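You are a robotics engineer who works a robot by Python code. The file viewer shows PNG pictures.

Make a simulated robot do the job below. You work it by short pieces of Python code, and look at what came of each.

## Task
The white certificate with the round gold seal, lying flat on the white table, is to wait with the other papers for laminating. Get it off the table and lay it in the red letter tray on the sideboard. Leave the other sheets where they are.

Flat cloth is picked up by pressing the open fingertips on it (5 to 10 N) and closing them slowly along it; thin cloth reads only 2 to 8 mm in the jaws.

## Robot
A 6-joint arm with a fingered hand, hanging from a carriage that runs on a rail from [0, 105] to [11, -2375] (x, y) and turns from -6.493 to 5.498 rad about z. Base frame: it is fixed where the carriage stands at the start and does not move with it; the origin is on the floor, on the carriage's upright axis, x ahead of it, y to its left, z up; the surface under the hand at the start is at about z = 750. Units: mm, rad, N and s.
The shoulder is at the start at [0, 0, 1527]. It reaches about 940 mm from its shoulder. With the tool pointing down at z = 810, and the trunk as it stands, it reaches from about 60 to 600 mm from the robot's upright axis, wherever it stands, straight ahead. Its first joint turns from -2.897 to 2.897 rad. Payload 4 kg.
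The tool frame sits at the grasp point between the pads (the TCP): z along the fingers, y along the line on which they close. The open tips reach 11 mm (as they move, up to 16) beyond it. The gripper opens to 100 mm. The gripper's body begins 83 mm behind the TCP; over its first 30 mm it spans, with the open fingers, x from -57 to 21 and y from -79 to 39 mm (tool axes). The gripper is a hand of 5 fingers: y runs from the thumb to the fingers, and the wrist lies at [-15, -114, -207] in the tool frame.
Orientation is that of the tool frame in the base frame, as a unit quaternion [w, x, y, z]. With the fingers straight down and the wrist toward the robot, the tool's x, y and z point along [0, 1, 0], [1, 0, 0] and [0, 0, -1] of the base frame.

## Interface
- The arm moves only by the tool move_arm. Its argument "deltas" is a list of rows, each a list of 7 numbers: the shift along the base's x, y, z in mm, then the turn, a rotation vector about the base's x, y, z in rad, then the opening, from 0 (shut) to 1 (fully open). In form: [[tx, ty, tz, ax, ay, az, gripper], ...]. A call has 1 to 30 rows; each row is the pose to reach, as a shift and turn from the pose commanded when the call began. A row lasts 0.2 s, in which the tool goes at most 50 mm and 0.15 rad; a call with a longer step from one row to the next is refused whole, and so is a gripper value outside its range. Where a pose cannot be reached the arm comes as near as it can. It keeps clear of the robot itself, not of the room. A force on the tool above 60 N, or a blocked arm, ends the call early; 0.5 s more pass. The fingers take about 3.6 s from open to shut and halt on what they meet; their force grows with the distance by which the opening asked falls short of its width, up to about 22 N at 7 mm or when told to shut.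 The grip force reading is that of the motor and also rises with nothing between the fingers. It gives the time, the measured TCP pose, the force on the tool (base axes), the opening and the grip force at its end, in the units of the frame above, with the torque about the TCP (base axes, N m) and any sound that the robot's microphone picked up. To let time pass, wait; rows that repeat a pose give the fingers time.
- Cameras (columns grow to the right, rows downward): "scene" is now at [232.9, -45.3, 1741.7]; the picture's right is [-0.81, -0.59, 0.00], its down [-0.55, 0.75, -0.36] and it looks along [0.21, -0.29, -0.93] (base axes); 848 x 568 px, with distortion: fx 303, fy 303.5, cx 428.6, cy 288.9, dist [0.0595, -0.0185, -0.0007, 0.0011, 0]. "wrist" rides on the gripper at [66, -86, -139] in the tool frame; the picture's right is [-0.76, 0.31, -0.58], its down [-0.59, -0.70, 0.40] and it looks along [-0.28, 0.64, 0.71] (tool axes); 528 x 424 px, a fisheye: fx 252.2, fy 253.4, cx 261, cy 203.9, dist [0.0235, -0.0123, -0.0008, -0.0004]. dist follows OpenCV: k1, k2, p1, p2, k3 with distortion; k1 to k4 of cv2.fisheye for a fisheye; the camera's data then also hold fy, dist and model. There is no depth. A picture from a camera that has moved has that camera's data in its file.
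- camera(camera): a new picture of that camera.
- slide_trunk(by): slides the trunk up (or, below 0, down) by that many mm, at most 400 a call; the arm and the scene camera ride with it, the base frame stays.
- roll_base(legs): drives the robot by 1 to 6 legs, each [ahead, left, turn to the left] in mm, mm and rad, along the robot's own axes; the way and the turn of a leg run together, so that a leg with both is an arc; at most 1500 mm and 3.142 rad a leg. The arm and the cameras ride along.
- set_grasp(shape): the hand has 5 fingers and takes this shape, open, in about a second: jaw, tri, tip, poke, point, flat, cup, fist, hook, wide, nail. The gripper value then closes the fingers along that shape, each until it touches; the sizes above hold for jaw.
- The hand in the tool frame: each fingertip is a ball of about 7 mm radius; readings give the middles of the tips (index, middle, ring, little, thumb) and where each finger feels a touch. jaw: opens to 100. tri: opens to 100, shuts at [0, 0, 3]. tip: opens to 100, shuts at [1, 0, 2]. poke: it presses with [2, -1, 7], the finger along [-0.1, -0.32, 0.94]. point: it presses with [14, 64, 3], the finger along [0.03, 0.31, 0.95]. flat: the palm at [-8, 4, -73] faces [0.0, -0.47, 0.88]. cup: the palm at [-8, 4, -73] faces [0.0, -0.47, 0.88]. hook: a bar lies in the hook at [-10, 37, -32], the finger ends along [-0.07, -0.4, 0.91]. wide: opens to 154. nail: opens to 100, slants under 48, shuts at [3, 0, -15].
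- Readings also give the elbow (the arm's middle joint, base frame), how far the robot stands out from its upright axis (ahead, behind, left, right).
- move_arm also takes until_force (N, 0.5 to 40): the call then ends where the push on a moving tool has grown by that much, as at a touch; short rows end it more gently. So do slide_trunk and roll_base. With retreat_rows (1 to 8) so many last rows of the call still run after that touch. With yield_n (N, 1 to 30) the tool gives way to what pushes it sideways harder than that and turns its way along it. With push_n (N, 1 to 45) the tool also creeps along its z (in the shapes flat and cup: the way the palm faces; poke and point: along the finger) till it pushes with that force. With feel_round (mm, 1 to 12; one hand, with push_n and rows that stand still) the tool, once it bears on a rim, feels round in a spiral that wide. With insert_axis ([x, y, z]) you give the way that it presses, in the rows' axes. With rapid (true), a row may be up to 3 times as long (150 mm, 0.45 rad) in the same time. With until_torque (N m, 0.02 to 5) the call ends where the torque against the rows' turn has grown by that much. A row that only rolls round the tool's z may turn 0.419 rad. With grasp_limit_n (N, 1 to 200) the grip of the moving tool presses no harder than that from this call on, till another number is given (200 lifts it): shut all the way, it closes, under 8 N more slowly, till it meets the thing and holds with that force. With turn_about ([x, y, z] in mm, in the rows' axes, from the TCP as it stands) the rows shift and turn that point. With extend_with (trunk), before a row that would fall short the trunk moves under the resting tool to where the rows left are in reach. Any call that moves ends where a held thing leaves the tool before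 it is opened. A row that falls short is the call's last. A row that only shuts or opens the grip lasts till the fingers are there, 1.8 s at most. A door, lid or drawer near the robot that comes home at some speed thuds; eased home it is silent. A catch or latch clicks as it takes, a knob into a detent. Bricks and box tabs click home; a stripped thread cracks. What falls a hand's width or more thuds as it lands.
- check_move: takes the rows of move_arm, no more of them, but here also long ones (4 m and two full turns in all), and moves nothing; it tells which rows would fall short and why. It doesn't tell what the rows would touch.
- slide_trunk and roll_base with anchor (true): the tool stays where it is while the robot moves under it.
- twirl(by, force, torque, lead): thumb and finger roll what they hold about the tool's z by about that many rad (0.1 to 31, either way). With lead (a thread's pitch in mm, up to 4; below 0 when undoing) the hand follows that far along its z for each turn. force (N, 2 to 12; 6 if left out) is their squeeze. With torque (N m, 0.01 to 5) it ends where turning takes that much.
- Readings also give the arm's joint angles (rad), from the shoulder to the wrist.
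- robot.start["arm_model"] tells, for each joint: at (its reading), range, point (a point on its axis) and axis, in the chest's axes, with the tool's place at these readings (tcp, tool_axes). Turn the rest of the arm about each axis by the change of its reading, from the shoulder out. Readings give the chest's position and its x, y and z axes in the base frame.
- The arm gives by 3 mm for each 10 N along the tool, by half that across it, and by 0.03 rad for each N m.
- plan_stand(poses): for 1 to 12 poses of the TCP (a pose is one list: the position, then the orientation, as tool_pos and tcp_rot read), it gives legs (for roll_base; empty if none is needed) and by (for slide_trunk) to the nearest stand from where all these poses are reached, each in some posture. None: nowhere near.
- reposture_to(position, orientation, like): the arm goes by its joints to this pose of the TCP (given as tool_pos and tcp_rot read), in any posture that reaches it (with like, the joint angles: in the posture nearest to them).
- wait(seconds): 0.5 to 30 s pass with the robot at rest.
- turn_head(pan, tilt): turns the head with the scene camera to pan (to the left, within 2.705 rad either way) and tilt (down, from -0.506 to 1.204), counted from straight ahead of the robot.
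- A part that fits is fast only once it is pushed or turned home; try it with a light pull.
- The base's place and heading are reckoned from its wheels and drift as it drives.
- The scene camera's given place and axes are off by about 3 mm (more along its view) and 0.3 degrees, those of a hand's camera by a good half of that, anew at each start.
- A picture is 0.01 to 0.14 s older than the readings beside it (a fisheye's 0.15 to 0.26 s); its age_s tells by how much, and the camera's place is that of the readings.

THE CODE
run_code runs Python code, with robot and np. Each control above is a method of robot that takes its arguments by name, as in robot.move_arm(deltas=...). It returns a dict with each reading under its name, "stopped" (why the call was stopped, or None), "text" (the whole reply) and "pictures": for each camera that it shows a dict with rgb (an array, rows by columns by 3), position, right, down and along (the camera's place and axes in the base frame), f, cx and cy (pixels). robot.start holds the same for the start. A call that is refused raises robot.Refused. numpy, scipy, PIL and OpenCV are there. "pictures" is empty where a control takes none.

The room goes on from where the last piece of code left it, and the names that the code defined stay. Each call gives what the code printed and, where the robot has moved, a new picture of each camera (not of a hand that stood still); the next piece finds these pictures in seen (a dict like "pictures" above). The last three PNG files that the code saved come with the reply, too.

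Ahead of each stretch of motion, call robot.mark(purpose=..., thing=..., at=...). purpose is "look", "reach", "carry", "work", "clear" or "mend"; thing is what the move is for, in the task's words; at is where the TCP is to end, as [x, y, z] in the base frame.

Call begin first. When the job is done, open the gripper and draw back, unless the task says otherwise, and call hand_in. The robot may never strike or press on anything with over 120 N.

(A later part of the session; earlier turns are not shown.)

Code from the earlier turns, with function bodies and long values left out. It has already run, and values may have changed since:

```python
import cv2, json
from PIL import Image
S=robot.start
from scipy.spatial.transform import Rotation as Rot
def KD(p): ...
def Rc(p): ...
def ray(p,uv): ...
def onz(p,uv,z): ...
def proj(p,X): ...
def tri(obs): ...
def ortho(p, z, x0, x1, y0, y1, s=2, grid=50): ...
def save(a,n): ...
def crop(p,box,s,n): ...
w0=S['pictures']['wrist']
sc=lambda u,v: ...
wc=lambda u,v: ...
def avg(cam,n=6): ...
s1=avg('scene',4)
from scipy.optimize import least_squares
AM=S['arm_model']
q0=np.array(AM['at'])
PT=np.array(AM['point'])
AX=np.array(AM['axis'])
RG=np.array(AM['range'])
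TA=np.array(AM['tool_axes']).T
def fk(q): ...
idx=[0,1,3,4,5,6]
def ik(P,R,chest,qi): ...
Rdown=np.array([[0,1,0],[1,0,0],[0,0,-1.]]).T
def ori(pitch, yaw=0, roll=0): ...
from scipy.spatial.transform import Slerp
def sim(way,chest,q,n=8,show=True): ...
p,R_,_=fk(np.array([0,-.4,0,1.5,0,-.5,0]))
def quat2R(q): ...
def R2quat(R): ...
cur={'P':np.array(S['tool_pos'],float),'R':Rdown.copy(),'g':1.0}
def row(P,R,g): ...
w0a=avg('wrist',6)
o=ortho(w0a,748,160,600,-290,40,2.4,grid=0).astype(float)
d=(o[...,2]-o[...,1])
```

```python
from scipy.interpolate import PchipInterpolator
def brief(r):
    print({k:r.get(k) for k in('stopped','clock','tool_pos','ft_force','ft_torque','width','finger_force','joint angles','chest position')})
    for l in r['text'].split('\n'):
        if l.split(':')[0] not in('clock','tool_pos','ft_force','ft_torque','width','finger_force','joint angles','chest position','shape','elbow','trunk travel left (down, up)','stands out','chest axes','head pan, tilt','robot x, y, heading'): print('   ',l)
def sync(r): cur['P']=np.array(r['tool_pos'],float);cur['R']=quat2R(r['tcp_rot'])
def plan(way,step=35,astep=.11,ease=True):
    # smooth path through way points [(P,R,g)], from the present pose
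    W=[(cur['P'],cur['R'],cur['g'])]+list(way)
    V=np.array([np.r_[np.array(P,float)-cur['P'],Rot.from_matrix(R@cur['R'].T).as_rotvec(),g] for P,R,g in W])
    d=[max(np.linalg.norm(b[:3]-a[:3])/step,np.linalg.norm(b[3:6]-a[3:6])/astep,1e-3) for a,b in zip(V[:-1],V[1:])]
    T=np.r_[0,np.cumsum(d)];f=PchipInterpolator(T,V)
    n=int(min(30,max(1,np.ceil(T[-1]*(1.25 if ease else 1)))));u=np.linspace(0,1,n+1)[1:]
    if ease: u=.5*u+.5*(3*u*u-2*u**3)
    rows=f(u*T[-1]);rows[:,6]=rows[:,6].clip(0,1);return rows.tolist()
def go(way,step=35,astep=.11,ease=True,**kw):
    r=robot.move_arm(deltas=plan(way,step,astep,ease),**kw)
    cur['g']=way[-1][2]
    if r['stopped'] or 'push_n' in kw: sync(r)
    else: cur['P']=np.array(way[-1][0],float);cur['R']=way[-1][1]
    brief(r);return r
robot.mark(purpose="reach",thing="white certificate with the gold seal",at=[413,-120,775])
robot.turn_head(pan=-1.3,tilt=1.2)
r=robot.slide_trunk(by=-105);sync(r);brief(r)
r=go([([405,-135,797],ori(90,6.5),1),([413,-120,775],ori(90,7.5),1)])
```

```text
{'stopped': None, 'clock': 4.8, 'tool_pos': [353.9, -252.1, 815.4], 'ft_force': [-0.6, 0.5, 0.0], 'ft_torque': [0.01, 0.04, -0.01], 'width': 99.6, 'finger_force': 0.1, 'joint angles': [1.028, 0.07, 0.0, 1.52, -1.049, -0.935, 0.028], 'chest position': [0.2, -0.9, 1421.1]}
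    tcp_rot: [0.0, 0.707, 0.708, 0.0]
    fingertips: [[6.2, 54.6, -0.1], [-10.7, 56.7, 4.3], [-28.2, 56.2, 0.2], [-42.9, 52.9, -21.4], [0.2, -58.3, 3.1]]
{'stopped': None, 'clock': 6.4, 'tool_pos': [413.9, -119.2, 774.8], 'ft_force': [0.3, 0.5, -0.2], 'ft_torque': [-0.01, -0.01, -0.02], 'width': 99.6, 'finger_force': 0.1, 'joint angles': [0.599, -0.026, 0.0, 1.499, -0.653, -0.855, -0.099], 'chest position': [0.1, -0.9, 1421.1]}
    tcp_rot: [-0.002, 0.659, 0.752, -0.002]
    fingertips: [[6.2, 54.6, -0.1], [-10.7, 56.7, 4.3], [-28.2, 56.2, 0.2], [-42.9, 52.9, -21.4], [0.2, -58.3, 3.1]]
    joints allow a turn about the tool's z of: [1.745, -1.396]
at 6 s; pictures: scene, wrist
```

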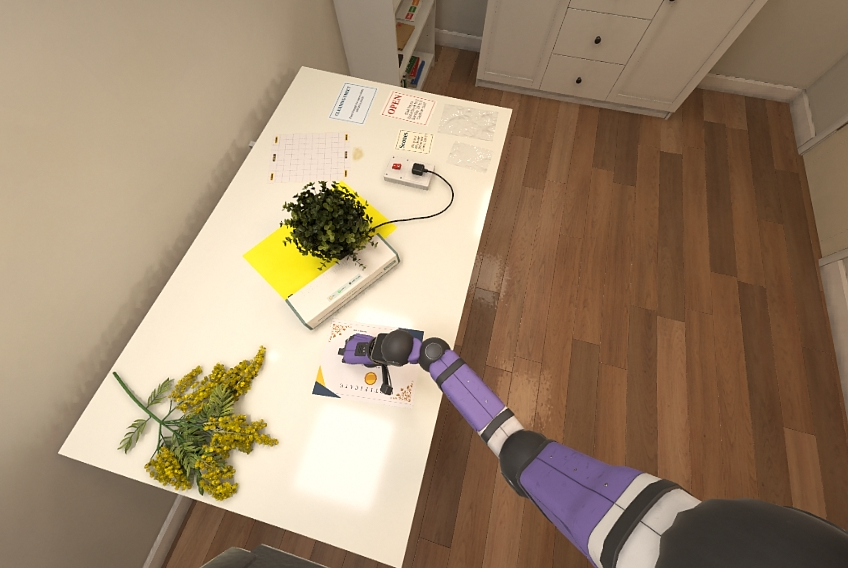

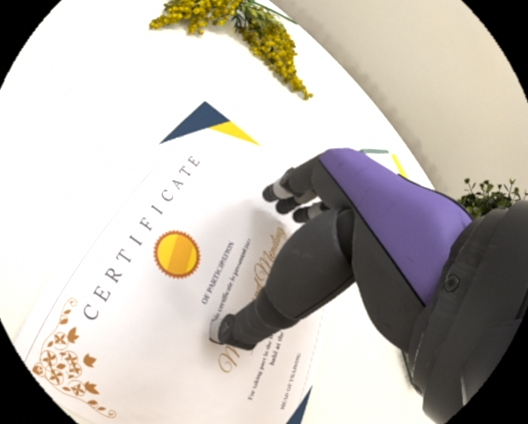

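```python
w1=seen['wrist'];s2=seen['scene']
print(tri([(w0,wc(223,199)),(w1,(205.3,100.5))]),tri([(w0,wc(171,376)),(w1,(176.7,254.3))]))
robot.mark(purpose="reach",thing="white certificate with the gold seal",at=[413,-120,760])
r=go([([413,-120,751],ori(90,7.5),1)],step=1.5,ease=False,until_force=2.5)
```

```text
(array([528.3,   0. , 746.9]), [0.9, 0.9]) (array([386. , -81. , 748.9]), [0.8, 0.8])
{'stopped': "stopped in row 12: the force on the tool changed by as much as was asked; the commanded pose now lies on the row's line, as far along as the tool got", 'clock': 9.3, 'tool_pos': [413.0, -118.6, 761.3], 'ft_force': [-0.2, 1.0, 1.6], 'ft_torque': [0.02, 0.0, 0.01], 'width': 99.6, 'finger_force': 0.0, 'joint angles': [0.592, -0.024, 0.0, 1.452, -0.614, -0.812, -0.14], 'chest position': [0.3, -0.9, 1421.0]}
    tcp_rot: [0.001, 0.659, 0.752, 0.0]
    fingertips: [[6.2, 54.6, -0.1], [-10.7, 56.7, 4.3], [-28.2, 56.2, 0.2], [-42.9, 52.9, -21.4], [0.2, -58.3, 3.1]]
    joints allow a turn about the tool's z of: [2.443, -1.396]
    stopped in row 12: the force on the tool changed by as much as was asked; the commanded pose now lies on the row's line, as far along as the tool got
at 9 s; pictures: scene, wrist
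```

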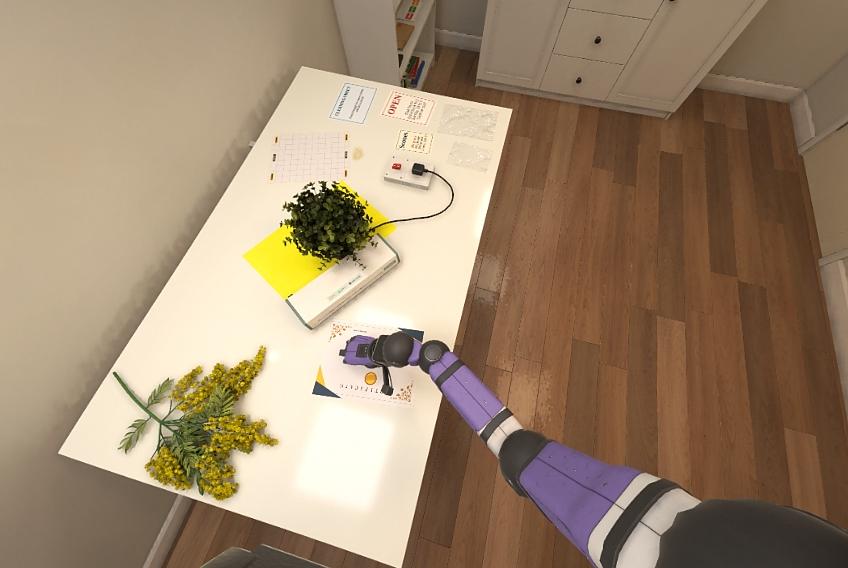

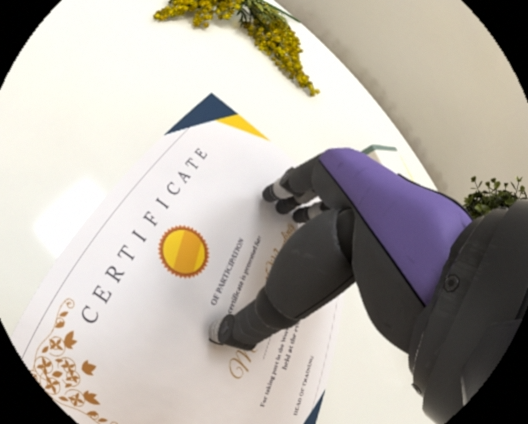

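```python
robot.mark(purpose="work",thing="white certificate: slide it over the table's edge",at=[268,14,760])
rows=[[0,0,0,0,0,0,1]]*2+plan([([268,14,cur['P'][2]],ori(90,0),1)],step=14)
r=robot.move_arm(deltas=rows,push_n=5);sync(r);brief(r)
```

```text
{'stopped': None, 'clock': 13.8, 'tool_pos': [269.9, 12.4, 760.4], 'ft_force': [0.4, -1.6, 4.5], 'ft_torque': [-0.05, 0.09, 0.02], 'width': 98.9, 'finger_force': 0.1, 'joint angles': [0.01, -0.527, 0.0, 1.859, -0.005, -0.684, -0.003], 'chest position': [0.3, -1.0, 1421.1]}
    tcp_rot: [0.0, 0.709, 0.705, 0.001]
    fingertips: [[6.2, 54.6, -0.1], [-10.7, 56.7, 4.3], [-28.2, 56.2, 0.2], [-42.9, 52.9, -21.4], [-0.9, -57.8, 3.1]]
    joints allow a turn about the tool's z of: [0.873, -0.873]
at 14 s; pictures: scene, wrist
```

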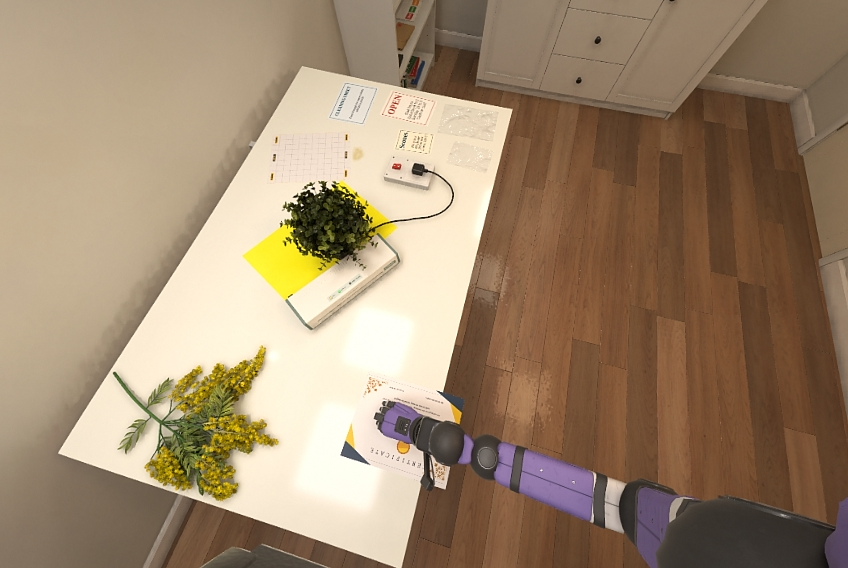

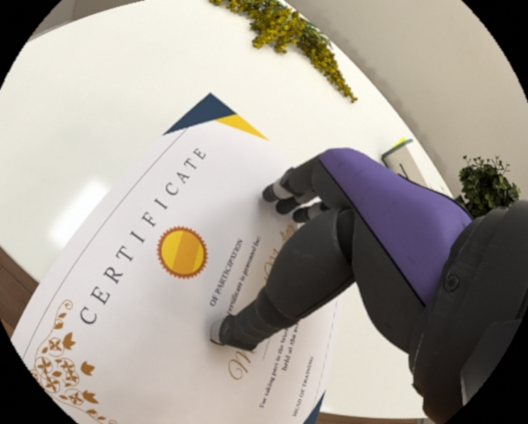

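```python
s3=avg('scene',4);w3=seen['wrist']
save(ortho(s3,750,60,460,-170,190,2.5),'a.png')
# hand points in the tool frame
HP=np.array([[6,56,0],[-11,57,4],[-28,58,0],[0,-58,3],[0,-66,-40],[0,-72,-90],[66,-86,-139],[-15,-114,-207]],float)
def jpath(qa,qb,ch,n=10):
    for t in np.linspace(0,1,n+1):
        q=qa*(1-t)+qb*t;p,R,_=fk(q);p=p+ch;H=HP@R.T+p
        J=np.array([np.r_[(fk(q+1e-4*np.eye(7)[i])[0]+ch-p)/300,Rot.from_matrix(fk(q+1e-4*np.eye(7)[i])[1]@R.T).as_rotvec()]/1e-4 for i in idx])
        print(round(t,1),p.round(),'pitch',round(np.degrees(np.arcsin(-R[2,2]))),'roll',round(np.degrees(np.arcsin(R[2,0]))),'yaw',round(np.degrees(np.arctan2(-R[0,0],R[1,0]))),'mid',H[1].round(),'thumb',H[3].round(),'det',round(np.linalg.det(J),3))
ch=np.array([0,-1,1421.])
qa,_=ik(np.array([255,14,810]),ori(83),ch,[0,-.6,0,1.9,0,-.6,0]);qb,e=ik(np.array([80,14,870]),ori(15),ch,[0,-.8,0,1.3,0,1.5,0]);print(qa,qb,e)
jpath(qa,qb,ch)
print(robot.check_move(deltas=plan([([266,14,785],ori(90),1),([200,14,845],ori(60),.85),([80,14,870],ori(15),.7)]))['text'])
```

```text
[-6.42128502e-05 -6.57416700e-01  0.00000000e+00  2.02526666e+00
  8.77920946e-05 -5.99783071e-01  5.50129574e-05] [ 1.53339483e-04 -7.84205916e-01  0.00000000e+00  1.16193444e+00
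  6.72932621e-06  1.57716227e+00  2.18275694e-04] 2.2202229011794586e-13
0.0 [255.  14. 810.] pitch 83 roll 0 yaw 0 mid [312.   3. 813.] thumb [198.  14. 800.] det -0.185
0.1 [261.  14. 800.] pitch 76 roll 0 yaw 0 mid [317.   3. 810.] thumb [205.  14. 783.] det -0.148
0.2 [262.  14. 793.] pitch 69 roll 0 yaw 0 mid [317.   3. 810.] thumb [209.  14. 770.] det -0.068
0.3 [257.  14. 791.] pitch 63 roll 0 yaw 0 mid [310.   3. 813.] thumb [207.  14. 761.] det 0.045
0.4 [248.  14. 792.] pitch 56 roll 0 yaw 0 mid [297.   3. 821.] thumb [201.  14. 757.] det 0.175
0.5 [232.  14. 797.] pitch 49 roll 0 yaw 0 mid [278.   3. 831.] thumb [190.  14. 756.] det 0.301
0.6 [212.  14. 805.] pitch 42 roll 0 yaw 0 mid [253.   3. 845.] thumb [175.  14. 760.] det 0.402
0.7 [186.  14. 817.] pitch 35 roll 0 yaw 0 mid [222.   3. 861.] thumb [155.  14. 768.] det 0.458
0.8 [155.  14. 832.] pitch 29 roll 0 yaw 0 mid [186.   3. 880.] thumb [130.  14. 779.] det 0.456
0.9 [120.  14. 850.] pitch 22 roll 0 yaw 0 mid [145.   3. 901.] thumb [101.  14. 795.] det 0.39
1.0 [ 80.  14. 870.] pitch 15 roll 0 yaw 0 mid [ 99.   3. 924.] thumb [ 68.  14. 813.] det 0.265
every row is in reach
fingertips at the last pose, as now bent (base frame): [[93.0, 21.0, 921.0], [97.0, 4.0, 922.0], [93.0, -13.0, 923.0], [72.0, -28.0, 925.0], [66.0, 14.0, 811.0]]
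at 14 s; pictures: scene, wrist, a.png
```

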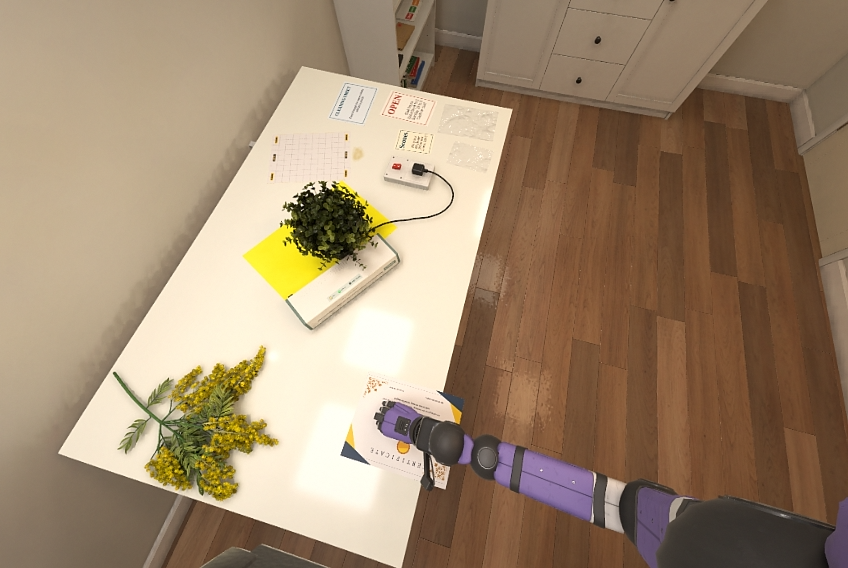

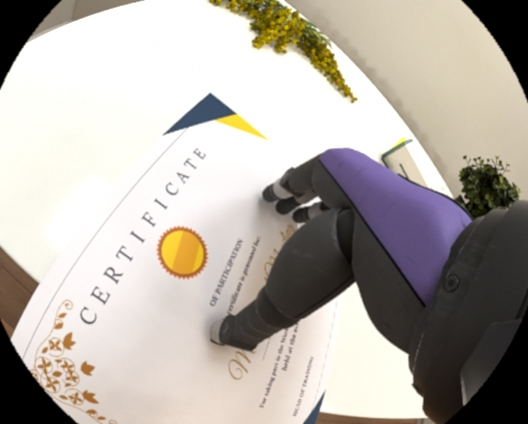

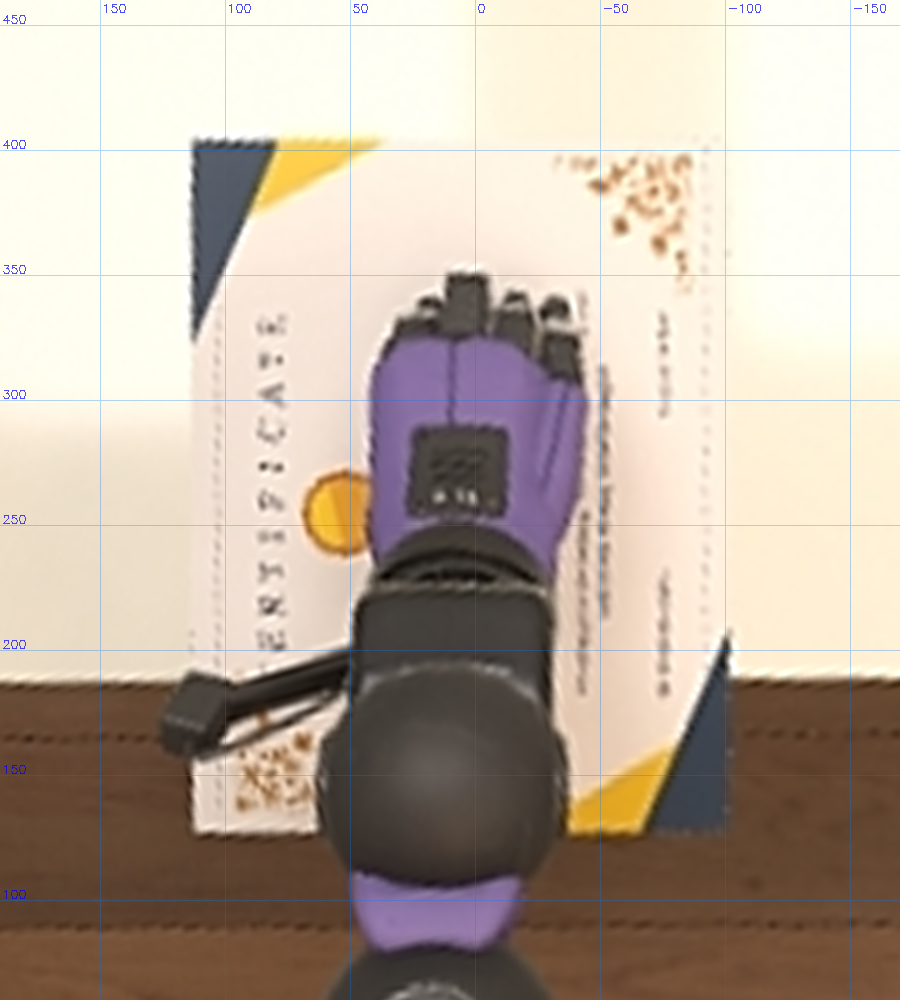

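```python
cur['P']=np.array([268.5,12.6,759.3]);cur['R']=ori(90)
def detq(q):
    p,R,_=fk(q)
    return np.linalg.det(np.array([np.r_[(fk(q+1e-4*np.eye(7)[i])[0]-p)/300,Rot.from_matrix(fk(q+1e-4*np.eye(7)[i])[1]@R.T).as_rotvec()]/1e-4 for i in idx]))
def simrows(rows,ch,q,dy=0):
    for w in rows:
        P=cur['P']+w[:3]+np.array([0,dy,0]);R=Rot.from_rotvec(w[3:6]).as_matrix()@cur['R']
        q,e=ik(P,R,ch,q);print(P.round(),round(np.degrees(np.arcsin(-R[2,2]))),q.round(2),round(e,1),'det',round(detq(q),3),'thumb',(P+R@HP[3]).round())
way=[([266,14,785],ori(89),1),([195,14,838],ori(58),.85),([80,14,868],ori(15),.6)]
rows=plan(way,step=35,astep=.135)
simrows(rows,ch,np.array(r['joint angles']),dy=1.0)
print(robot.check_move(deltas=rows)['text'])
```

```text
[267.  15. 778.] 89 [-0.01 -0.55  0.    1.92  0.01 -0.72  0.  ] 0.0 det -0.299 thumb [209.  15. 774.]
[263.  15. 793.] 88 [-0.01 -0.59  0.    1.98  0.01 -0.71  0.  ] 0.0 det -0.26 thumb [205.  15. 788.]
[253.  15. 806.] 83 [-0.02 -0.65  0.    2.02  0.02 -0.6   0.  ] 0.0 det -0.188 thumb [196.  15. 797.]
[237.  15. 818.] 76 [-0.08 -0.75  0.    2.02  0.07 -0.39  0.03] 0.0 det -0.05 thumb [182.  15. 802.]
[217.  15. 829.] 67 [ 0.03 -0.84  0.    1.99 -0.02 -0.11 -0.01] 0.0 det 0.157 thumb [165.  15. 804.]
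[197.  15. 837.] 59 [ 0.01 -0.9   0.    1.91 -0.01  0.18 -0.01] 0.0 det 0.366 thumb [149.  15. 805.]
[178.  15. 845.] 51 [ 0.01 -0.93  0.    1.82 -0.01  0.43 -0.01] 0.0 det 0.517 thumb [134.  15. 806.]
[158.  15. 852.] 43 [ 0.01 -0.93  0.    1.72 -0.01  0.67 -0.01] 0.0 det 0.604 thumb [121.  15. 808.]
[139.  15. 858.] 36 [ 0.   -0.92  0.    1.6  -0.01  0.9  -0.01] 0.0 det 0.615 thumb [107.  15. 810.]
[121.  15. 863.] 30 [ 0.   -0.89  0.    1.48 -0.01  1.11 -0.01] 0.0 det 0.558 thumb [ 95.  15. 811.]
[105.  15. 866.] 24 [ 0.   -0.86  0.    1.36 -0.01  1.3  -0.01] 0.0 det 0.46 thumb [ 84.  15. 811.]
[ 91.  15. 867.] 19 [ 0.   -0.82  0.    1.25 -0.01  1.46 -0.01] 0.0 det 0.352 thumb [ 75.  15. 811.]
[ 80.  15. 868.] 15 [-0.   -0.78  0.    1.15 -0.01  1.58 -0.01] 0.0 det 0.259 thumb [ 68.  15. 811.]
every row is in reach
fingertips at the last pose, as now bent (base frame): [[94.0, 21.0, 920.0], [99.0, 4.0, 921.0], [95.0, -13.0, 922.0], [73.0, -28.0, 923.0], [68.0, 14.0, 810.0]]
at 14 s; pictures: scene, wrist
```

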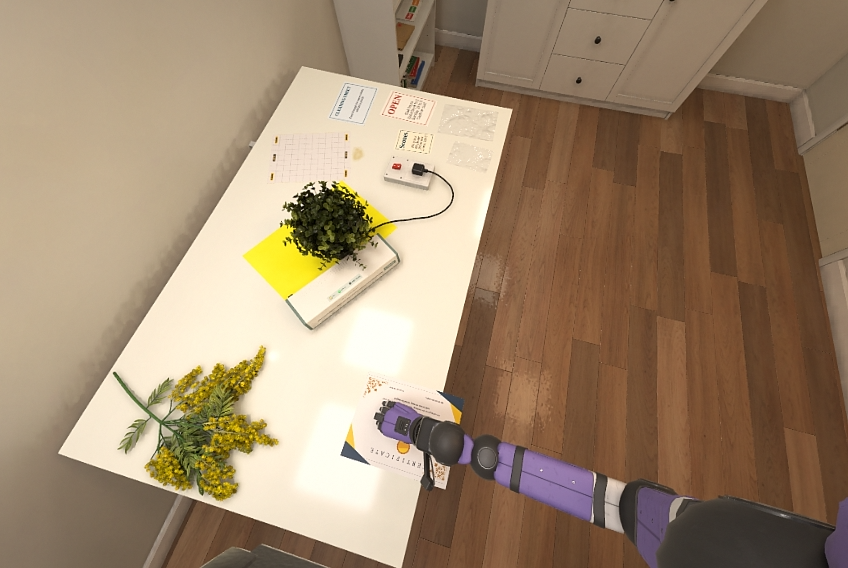

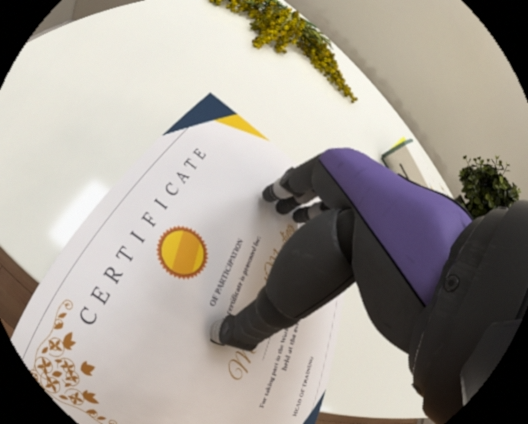

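```python
robot.mark(purpose="reach",thing="white certificate: its overhanging edge",at=[142,12,750])
r=go([([266,14,785],ori(89),1),([195,14,838],ori(58),.85),([85,14,862],ori(15),.55)],step=35,astep=.135)
```

```text
Traceback (most recent call last):
  File "code12", line 3, in <module>
    r=go([([266,14,785],ori(89),1),([195,14,838],ori(58),.85),([85,14,862],ori(15),.55)],step=35,astep=.135)
  File "code7", line 18, in go
    r=robot.move_arm(deltas=plan(way,step,astep,ease),**kw)
Refused: row 5 steps farther than a row can; nothing moved
at 14 s; pictures: scene, wrist
```

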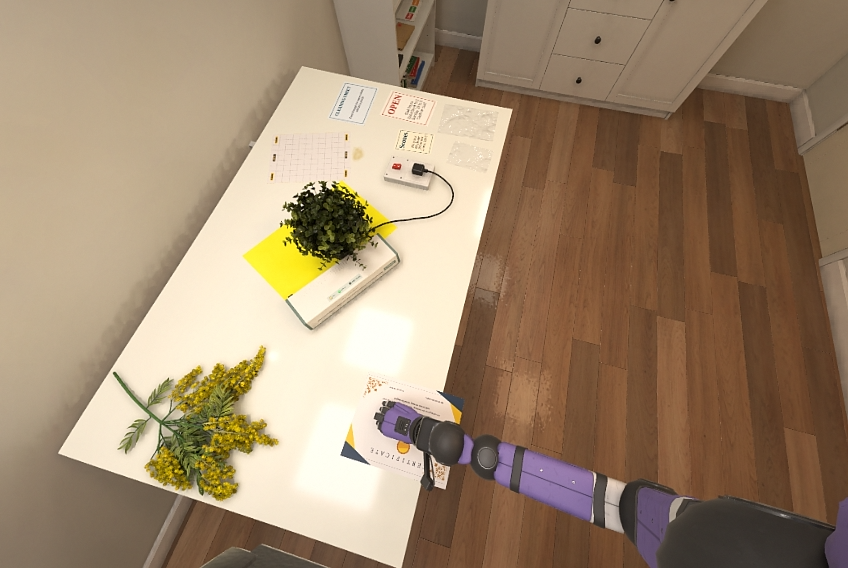

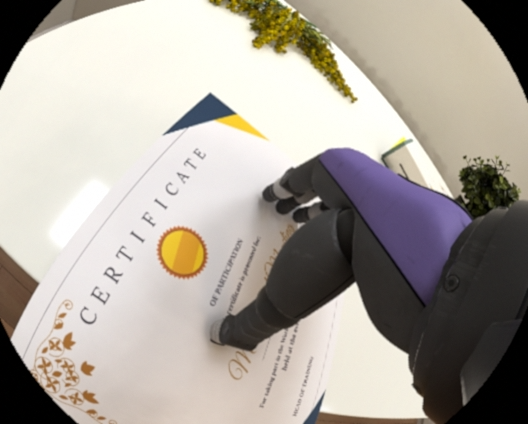

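```python
r=go([([266,14,785],ori(89),1),([195,14,838],ori(58),.85),([85,14,862],ori(15),.55)],step=35,astep=.118)
```

```text
{'stopped': None, 'clock': 17.2, 'tool_pos': [87.0, 15.0, 861.0], 'ft_force': [0.3, 0.5, -0.4], 'ft_torque': [0.02, -0.01, -0.02], 'width': 49.5, 'finger_force': 0.0, 'joint angles': [-0.003, -0.749, 0.0, 1.114, -0.002, 1.588, 0.005], 'chest position': [0.3, -1.0, 1421.2]}
    tcp_rot: [0.427, 0.562, 0.562, 0.432]
    fingertips: [[6.2, 27.4, 3.8], [-10.7, 32.5, 4.2], [-26.5, 35.4, 0.2], [-43.1, 35.4, -14.5], [0.2, -25.6, 2.1]]
    joints allow a turn about the tool's z of: [1.92, -1.92]
at 17 s; pictures: scene, wrist
```

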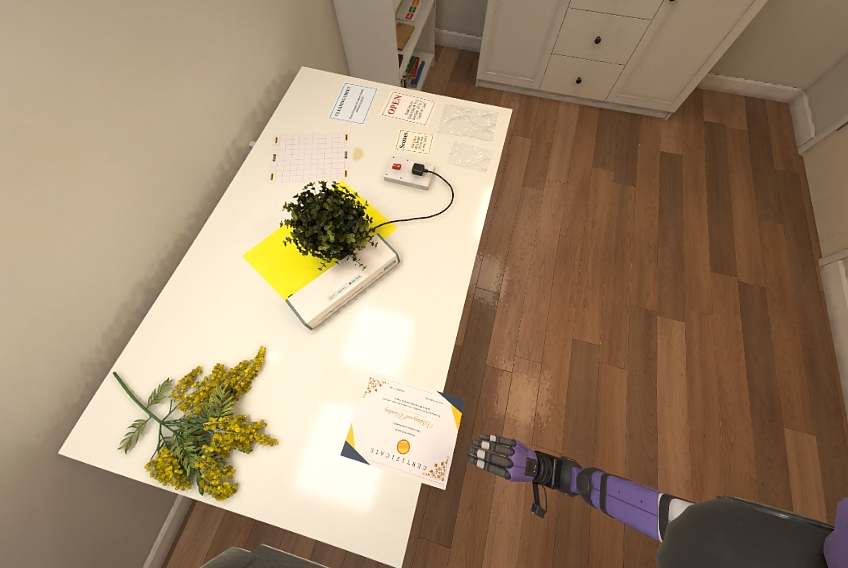

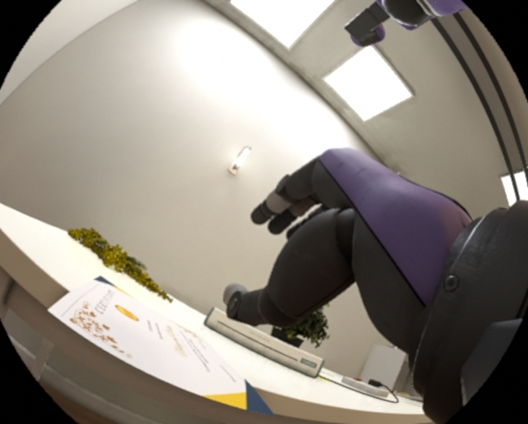

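```python
s4=seen['scene'];w4=seen['wrist']
print(tri([(s4,(445,489.3)),(w4,(47.5,310.3))]),tri([(s4,(464,398.7)),(w4,(275,415))]))
crop(w4,(0,230,330,424),3.2,'a.png')
print(proj(w4,[[122,114,750],[122,-101,750],[183,114,750],[183,-101,750]]))
```

```text
(array([126.2, 116.3, 742. ]), [1.8, 1.8]) (array([ 126.9, -101.6,  742. ]), [0.5, 0.5])
[[ 54.47346682 306.40889474]
 [280.41138232 410.38835369]
 [ 72.5593027  295.4682794 ]
 [252.09368204 386.99105437]]
at 17 s; pictures: a.png
```

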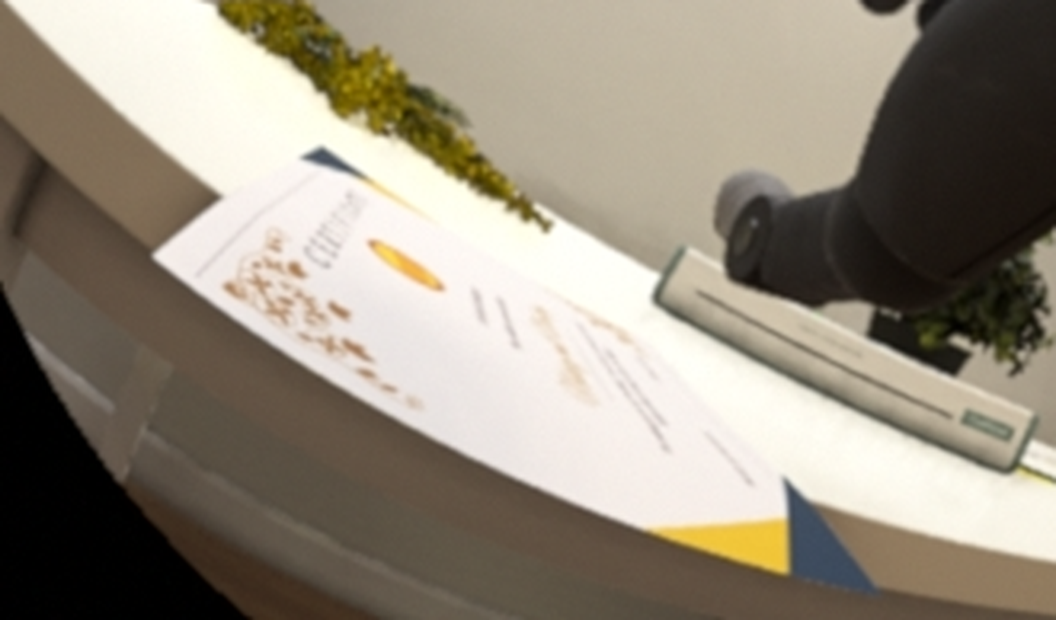

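```python
robot.mark(purpose="reach",thing="white certificate: its overhanging edge",at=[147,11,746])
r=robot.slide_trunk(by=-118);brief(r)
cur['P']=np.array(r['tool_pos'],float)
print(robot.check_move(deltas=plan([([147,11,746],ori(3),.4)],step=14))['text'])
if not r['stopped']: r=go([([147,11,746],ori(3),.4)],step=14)
```

```text
{'stopped': None, 'clock': 19.2, 'tool_pos': [85.7, 16.0, 743.2], 'ft_force': [-0.2, -0.1, -0.7], 'ft_torque': [0.02, 0.0, 0.0], 'width': 56.0, 'finger_force': 0.1, 'joint angles': [-0.003, -0.752, 0.0, 1.115, -0.005, 1.587, 0.0], 'chest position': [0.5, -0.1, 1304.1]}
    tcp_rot: [0.427, 0.562, 0.562, 0.431]
    fingertips: [[6.4, 34.0, 4.2], [-11.2, 34.1, 4.2], [-26.5, 35.4, 0.2], [-43.1, 35.4, -14.5], [0.7, -35.8, 3.3]]
every row is in reach
fingertips at the last pose, as now bent (base frame): [[153.0, 17.0, 779.0], [153.0, 0.0, 779.0], [149.0, -16.0, 782.0], [135.0, -32.0, 782.0], [148.0, 11.0, 711.0]]
{'stopped': None, 'clock': 20.9, 'tool_pos': [148.2, 11.1, 745.0], 'ft_force': [-0.1, 0.6, -1.1], 'ft_torque': [0.0, 0.0, -0.01], 'width': 39.8, 'finger_force': 0.0, 'joint angles': [0.021, -0.511, 0.0, 0.883, 0.075, 1.792, 0.091], 'chest position': [0.4, -0.1, 1304.1]}
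    tcp_rot: [0.485, 0.514, 0.512, 0.488]
    fingertips: [[7.0, 27.3, 4.1], [-10.6, 27.2, 3.6], [-26.6, 28.2, 0.2], [-41.8, 28.5, -11.9], [0.9, -26.9, 3.4]]
    joints allow a turn about the tool's z of: [3.142, -2.967]
at 21 s; pictures: scene, wrist
```

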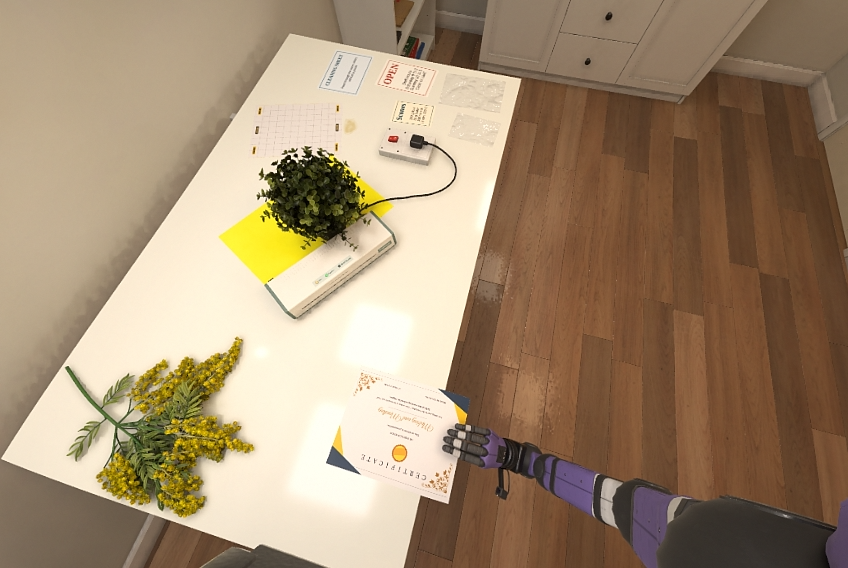

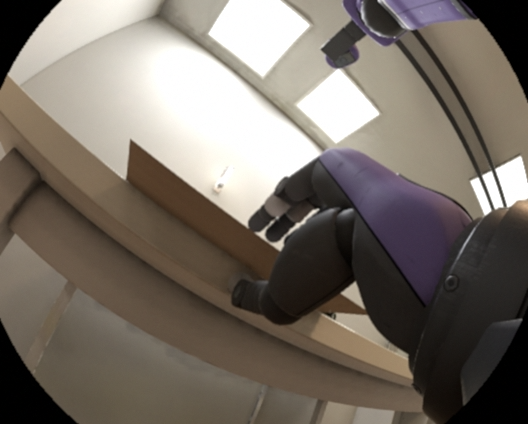

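```python
s5=seen['scene'];w5=seen['wrist']
print(tri([(s5,(448.5,503.5)),(w5,(130,138.5))]),tri([(s5,(471,398)),(w5,(369,315))]))
robot.mark(purpose="reach",thing="white certificate: pinch its edge",at=[148,11,747])
rows=[row([148,11,747],ori(3),0)]*3
r=robot.move_arm(deltas=rows,grasp_limit_n=14);cur['P']=np.array([148,11,747.]);cur['g']=0;brief(r)
```

```text
(array([124.1, 115.4, 744.3]), [1.5, 1.5]) (array([ 124.1, -100.2,  743.1]), [1.4, 1.4])
{'stopped': None, 'clock': 22.0, 'tool_pos': [149.1, 11.1, 745.5], 'ft_force': [0.1, 0.1, 0.9], 'ft_torque': [0.02, -0.01, -0.02], 'width': 21.3, 'finger_force': 0.0, 'joint angles': [0.019, -0.511, 0.0, 0.885, 0.07, 1.789, 0.084], 'chest position': [0.4, -0.1, 1304.1]}
    tcp_rot: [0.484, 0.514, 0.513, 0.488]
    mean force: [-0.03, 0.2, 0.05]
    fingertips: [[6.1, 19.1, 3.5], [-11.0, 13.4, 4.2], [-27.4, 14.2, 0.3], [-43.0, 12.9, -11.6], [-0.3, -18.3, 2.7]]
    joints allow a turn about the tool's z of: [3.142, -2.967]
at 22 s; pictures: scene, wrist
```

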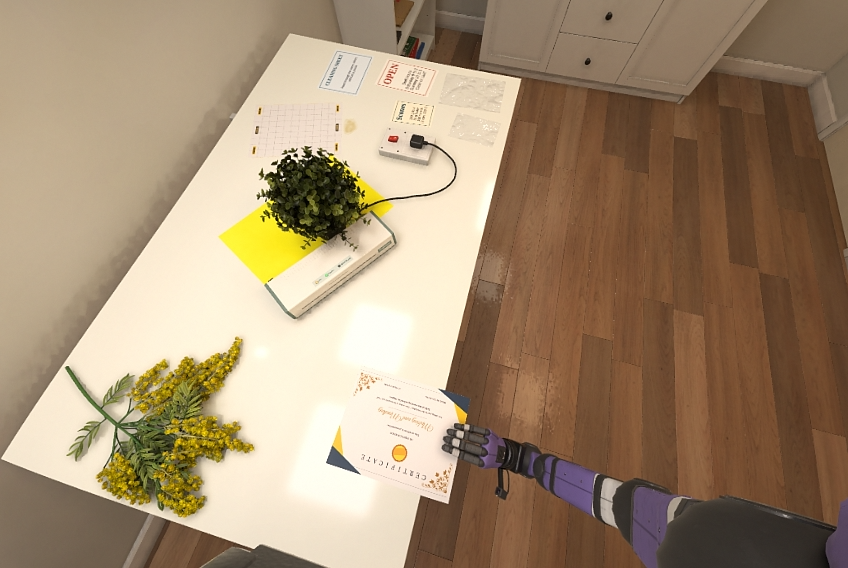

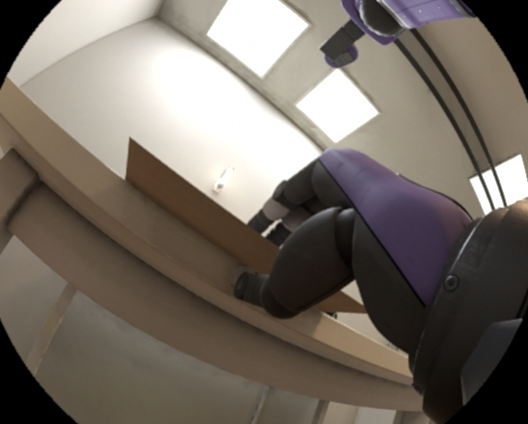

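```python
r=robot.move_arm(deltas=[[0,0,0,0,0,0,0]]*2);brief(r)
```

```text
{'stopped': None, 'clock': 25.2, 'tool_pos': [149.1, 11.0, 745.5], 'ft_force': [0.1, -0.1, 0.1], 'ft_torque': [-0.02, -0.02, 0.03], 'width': 0.0, 'finger_force': 0.1, 'joint angles': [0.019, -0.511, 0.0, 0.885, 0.07, 1.789, 0.084], 'chest position': [0.4, -0.1, 1304.1]}
    tcp_rot: [0.485, 0.514, 0.512, 0.488]
    mean force: [-0.21, -0.15, 0.27]
    fingertips: [[6.1, 6.8, 2.0], [-11.0, 2.4, 5.9], [-26.8, -1.1, -0.3], [-42.6, 2.6, -12.6], [-0.2, -6.3, 5.5]]
    joints allow a turn about the tool's z of: [3.142, -2.967]
at 25 s; pictures: scene, wrist
```

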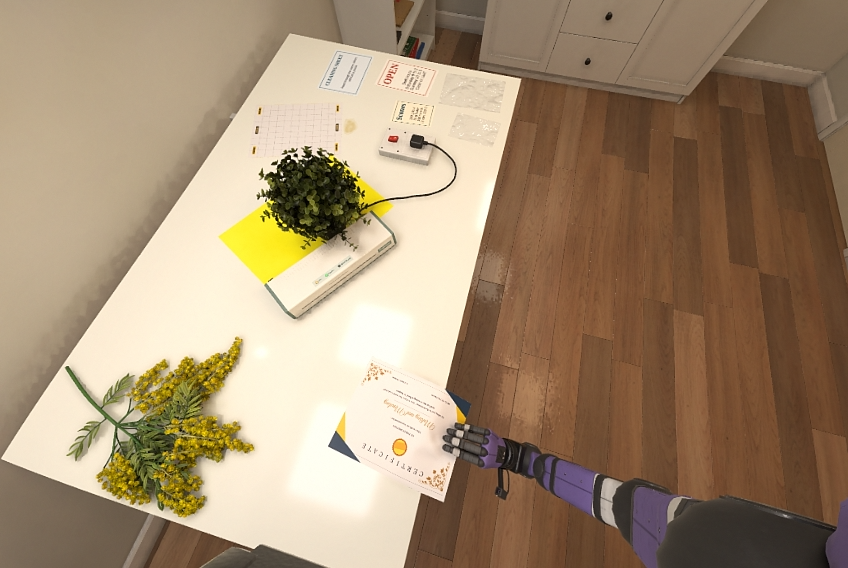

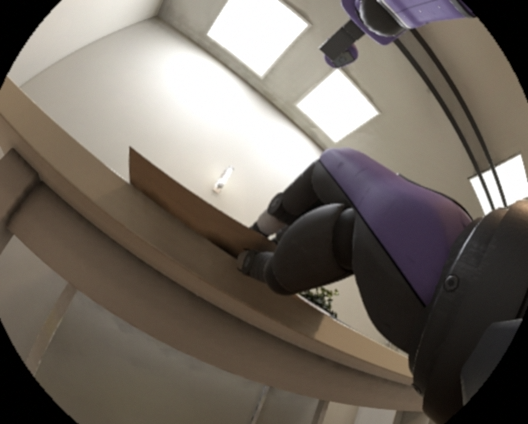

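```python
c=robot.camera(camera='wrist');print(c['text'])
w6=avg('wrist',4);s6=avg('scene',4)
im=Image.fromarray((255*(w6['rgb']/255.)**.6).astype(np.uint8)).crop((110,120,390,350)).resize((1120,920),Image.LANCZOS);im.save('a.png')
save(ortho(s6,750,40,440,-170,190,2.5),'b.png')
print(r['text'])
```

```text
taken
clock: 25.2
tool_pos: [149.1, 11.0, 745.5]
tcp_rot: [0.485, 0.514, 0.512, 0.488]
ft_force: [0.1, -0.1, 0.1]
mean force: [-0.21, -0.15, 0.27]
ft_torque: [-0.02, -0.02, 0.03]
width: 0.0
finger_force: 0.1
shape: jaw
fingertips: [[6.1, 6.8, 2.0], [-11.0, 2.4, 5.9], [-26.8, -1.1, -0.3], [-42.6, 2.6, -12.6], [-0.2, -6.3, 5.5]]
joint angles: [0.019, -0.511, 0.0, 0.885, 0.07, 1.789, 0.084]
elbow: [-148.3, 2.4, 961.1]
joints allow a turn about the tool's z of: [3.142, -2.967]
trunk travel left (down, up): [-256.0, 344.0]
robot x, y, heading: [-1.0, -3.8, -0.004]
stands out: [284.0, 215.0, 96.0, 113.0]
chest position: [0.4, -0.1, 1304.1]
chest axes: [[1.0, 0.0, 0.0], [0.0, 1.0, 0.0], [0.0, 0.0, 1.0]]
head pan, tilt: [-1.299, 1.201]
at 27 s; pictures: a.png, b.png
```

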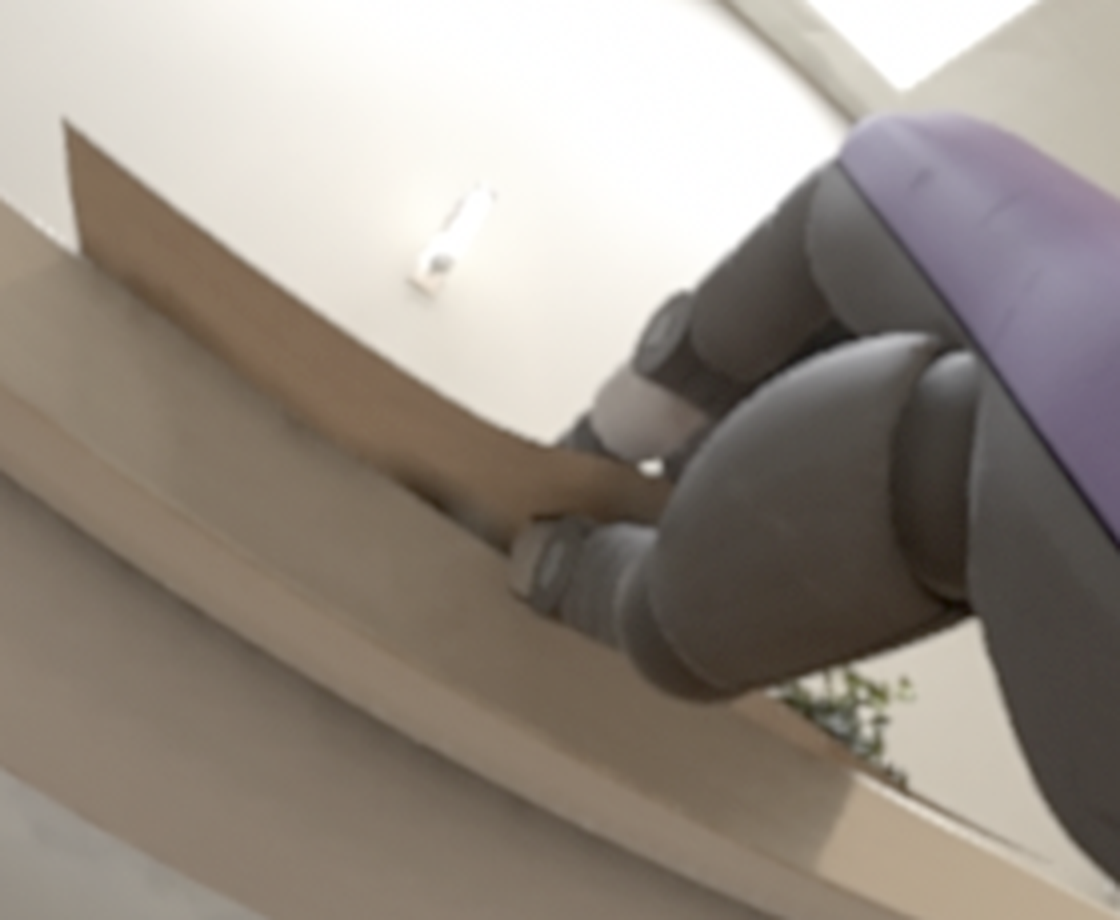

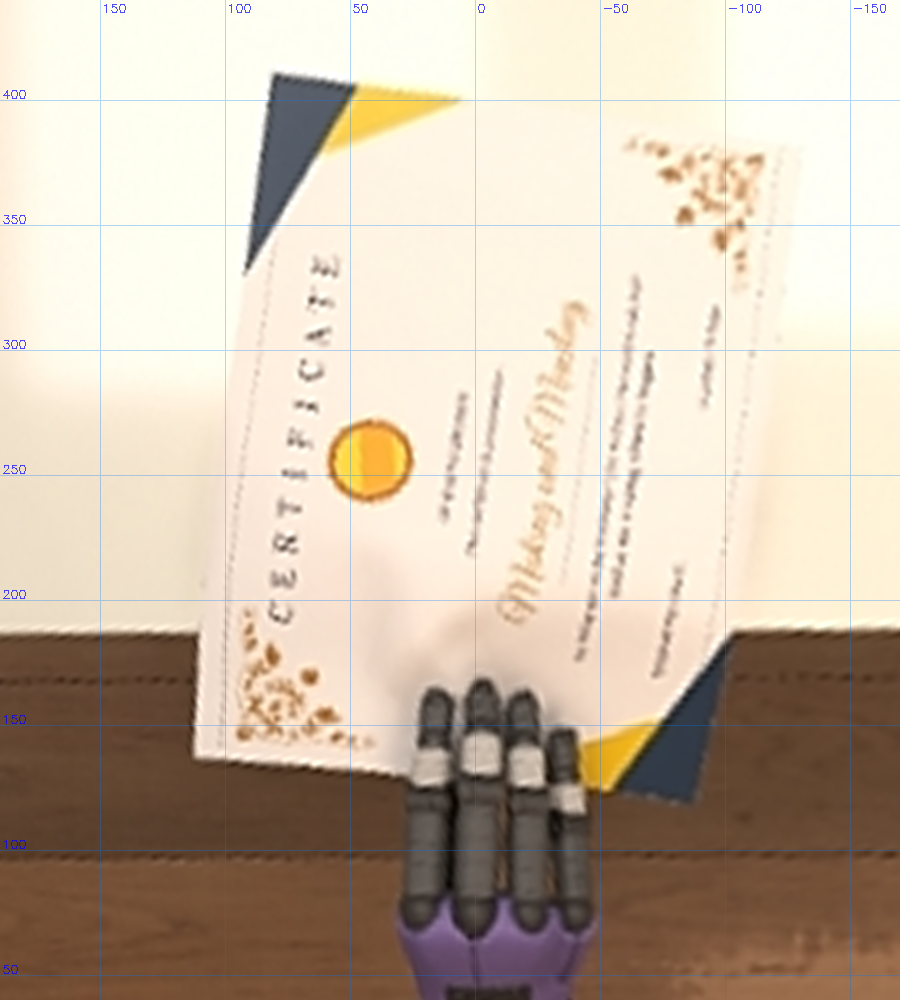

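```python
robot.mark(purpose="carry",thing="white certificate with the gold seal",at=[165,12,815])
r=go([([150,11,765],ori(3),0),([165,12,815],ori(3),0)],step=12)
```

```text
{'stopped': None, 'clock': 29.4, 'tool_pos': [164.6, 10.4, 813.8], 'ft_force': [0.1, 0.0, -0.3], 'ft_torque': [-0.03, 0.03, 0.01], 'width': 0.0, 'finger_force': 13.7, 'joint angles': [-0.002, -0.709, 0.0, 1.347, 0.049, 1.522, 0.054], 'chest position': [0.4, -0.1, 1304.1]}
    tcp_rot: [0.485, 0.514, 0.513, 0.487]
    fingertips: [[7.3, 6.3, 1.8], [-10.1, 1.6, 5.2], [-26.8, -1.1, -0.3], [-42.6, 2.6, -12.6], [0.8, -4.4, 3.3]]
    joints allow a turn about the tool's z of: [2.094, -2.967]
at 29 s; pictures: scene, wrist
```

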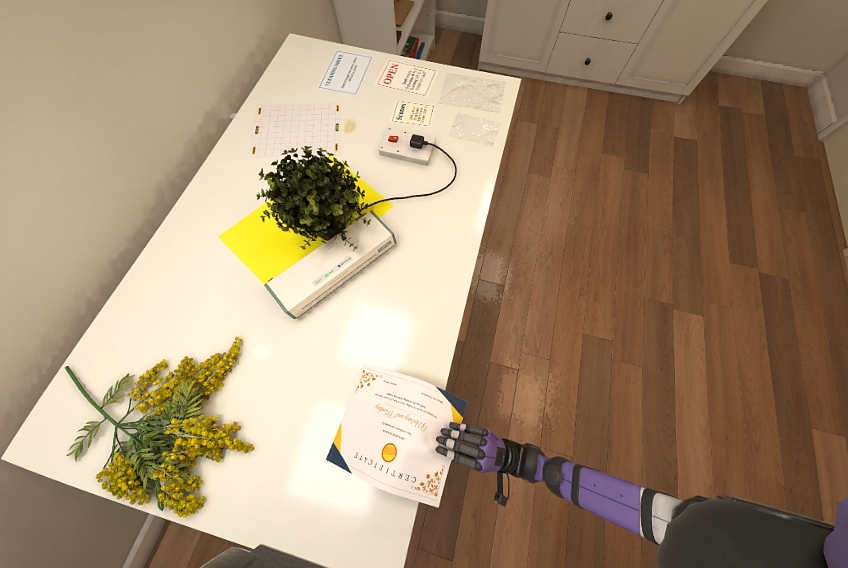

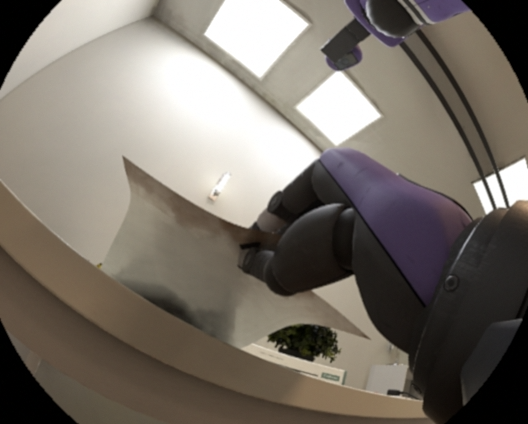

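```python
tc=lambda u,v:(285+u/9-.5,170+v/9-.5)
print('front bottom',onz(s1,tc(178,451),795).round(),onz(s1,tc(484,438),795).round())
for h in (855,865,875): print(h,[onz(s1,tc(*p),h).round()[:2] for p in [(157,382),(476,372),(240,231),(522,223)]])
ch=np.array([0,0,1624.]);q=np.array(r['joint angles']);print('det now',detq(q))
for cz in (1624,1450,1330):
  for P,pt in [((330,-560,1130),3),((330,-560,1060),3),((350,-420,840),30),((350,-420,840),45),((360,-330,840),45)]:
    qq,e=ik(np.array(P),ori(pt,-98),np.array([0,0,cz]),[.6,.2,0,1.2,.8,.5,.5]);print(cz,P,pt,qq.round(2),round(e,1),round(detq(qq),2))
way=[([165,12,1135],ori(3)),([260,-150,1135],ori(3,-30)),([290,-330,1135],ori(3,-65)),([300,-500,1135],ori(3,-98))]
for a,b in zip(way[:-1],way[1:]):
    for t in (.25,.5,.75,1):
        P=np.array(a[0])*(1-t)+np.array(b[0])*t;R=Slerp([0,1],Rot.from_matrix([a[1],b[1]]))(t).as_matrix()
        q,e=ik(P,R,ch,q);print(P,q.round(2),round(e,1),round(detq(q),2))
```

```text
front bottom [  488. -2424.   795.] [  241. -2385.   795.]
855 [array([  490., -2426.]), array([  237., -2381.]), array([  430., -2766.]), array([  179., -2723.])]
865 [array([  486., -2400.]), array([  236., -2356.]), array([  427., -2737.]), array([  179., -2695.])]
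875 [array([  483., -2375.]), array([  235., -2331.]), array([  424., -2708.]), array([  179., -2666.])]
det now 0.27719799979473936
1624 (330, -560, 1130) 3 [0.66 0.5  0.   0.45 1.24 0.72 0.57] 98.1 -0.0
1624 (330, -560, 1060) 3 [0.69 0.45 0.   0.43 1.14 0.72 0.56] 138.1 0.0
1624 (350, -420, 840) 30 [0.39 0.37 0.   0.28 1.1  0.21 0.83] 179.4 0.0
1624 (350, -420, 840) 45 [0.42 0.42 0.   0.25 1.   0.09 0.84] 135.3 -0.0
1624 (360, -330, 840) 45 [ 0.16  0.4   0.    0.21  1.15 -0.08  0.99] 130.9 -0.0
1450 (330, -560, 1130) 3 [0.63 0.65 0.   0.48 1.39 0.73 0.51] 6.1 0.0
1450 (330, -560, 1060) 3 [0.64 0.58 0.   0.47 1.34 0.73 0.55] 41.7 0.0
1450 (350, -420, 840) 30 [0.3  0.47 0.   0.29 1.38 0.18 0.79] 71.2 -0.0
1450 (350, -420, 840) 45 [0.32 0.54 0.   0.24 1.28 0.02 0.77] 27.2 0.0
1450 (360, -330, 840) 45 [ 0.08  0.53  0.    0.2   1.45 -0.14  0.86] 25.0 -0.0
1330 (330, -560, 1130) 3 [ 0.66  0.43  0.    1.33  0.96  0.49 -0.19] 0.0 -1.39
1330 (330, -560, 1060) 3 [0.65 0.48 0.   1.01 1.12 0.63 0.09] 0.0 -0.86
1330 (350, -420, 840) 30 [0.29 0.43 0.   0.64 1.47 0.17 0.49] 11.3 -0.48
1330 (350, -420, 840) 45 [ 0.3   0.33  0.    1.06  1.39 -0.11  0.18] 0.0 -1.08
1330 (360, -330, 840) 45 [ 0.13  0.22  0.    1.22  1.47 -0.14  0.15] 35.7 -1.08
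[ 188.75  -28.5  1135.  ] [ 0.11 -0.66  0.    1.34  0.23  1.48  0.22] 0.0 0.26
[ 212.5  -69.  1135. ] [ 0.2  -0.6   0.    1.33  0.36  1.42  0.32] 0.0 0.23
[ 236.25 -109.5  1135.  ] [ 0.3  -0.53  0.    1.32  0.4   1.36  0.34] 0.0 0.2
[ 260 -150 1135] [ 0.43 -0.46  0.    1.31  0.3   1.31  0.24] 0.0 0.16
[ 267.5 -195.  1135. ] [ 0.68 -0.41  0.    1.29 -0.01  1.28 -0.01] 0.0 0.12
[ 275. -240. 1135.] [ 1.21 -0.1   0.    0.77 -1.47  1.26 -1.24] 5.0 0.04
[ 282.5 -285.  1135. ] [ 1.07  0.06  0.    0.56 -1.47  1.5  -1.41] 6.7 0.15
[ 290 -330 1135] [ 0.99  0.2   0.    0.38 -1.46  1.69 -1.54] 0.0 0.24
[ 292.5 -372.5 1135. ] [ 0.94  0.35  0.    0.18 -1.25  1.86 -1.43] 0.0 0.22
[ 295. -415. 1135.] [ 0.95  0.46  0.    0.03 -1.22  1.95 -1.47] 20.8 0.16
[ 297.5 -457.5 1135. ] [ 0.98  0.51  0.    0.03 -1.36  2.01 -1.68] 52.5 0.19
[ 300 -500 1135] [ 1.03  0.55  0.    0.03 -1.43  2.01 -1.8 ] 87.1 0.21
at 29 s; pictures: none, as the robot has not moved
```

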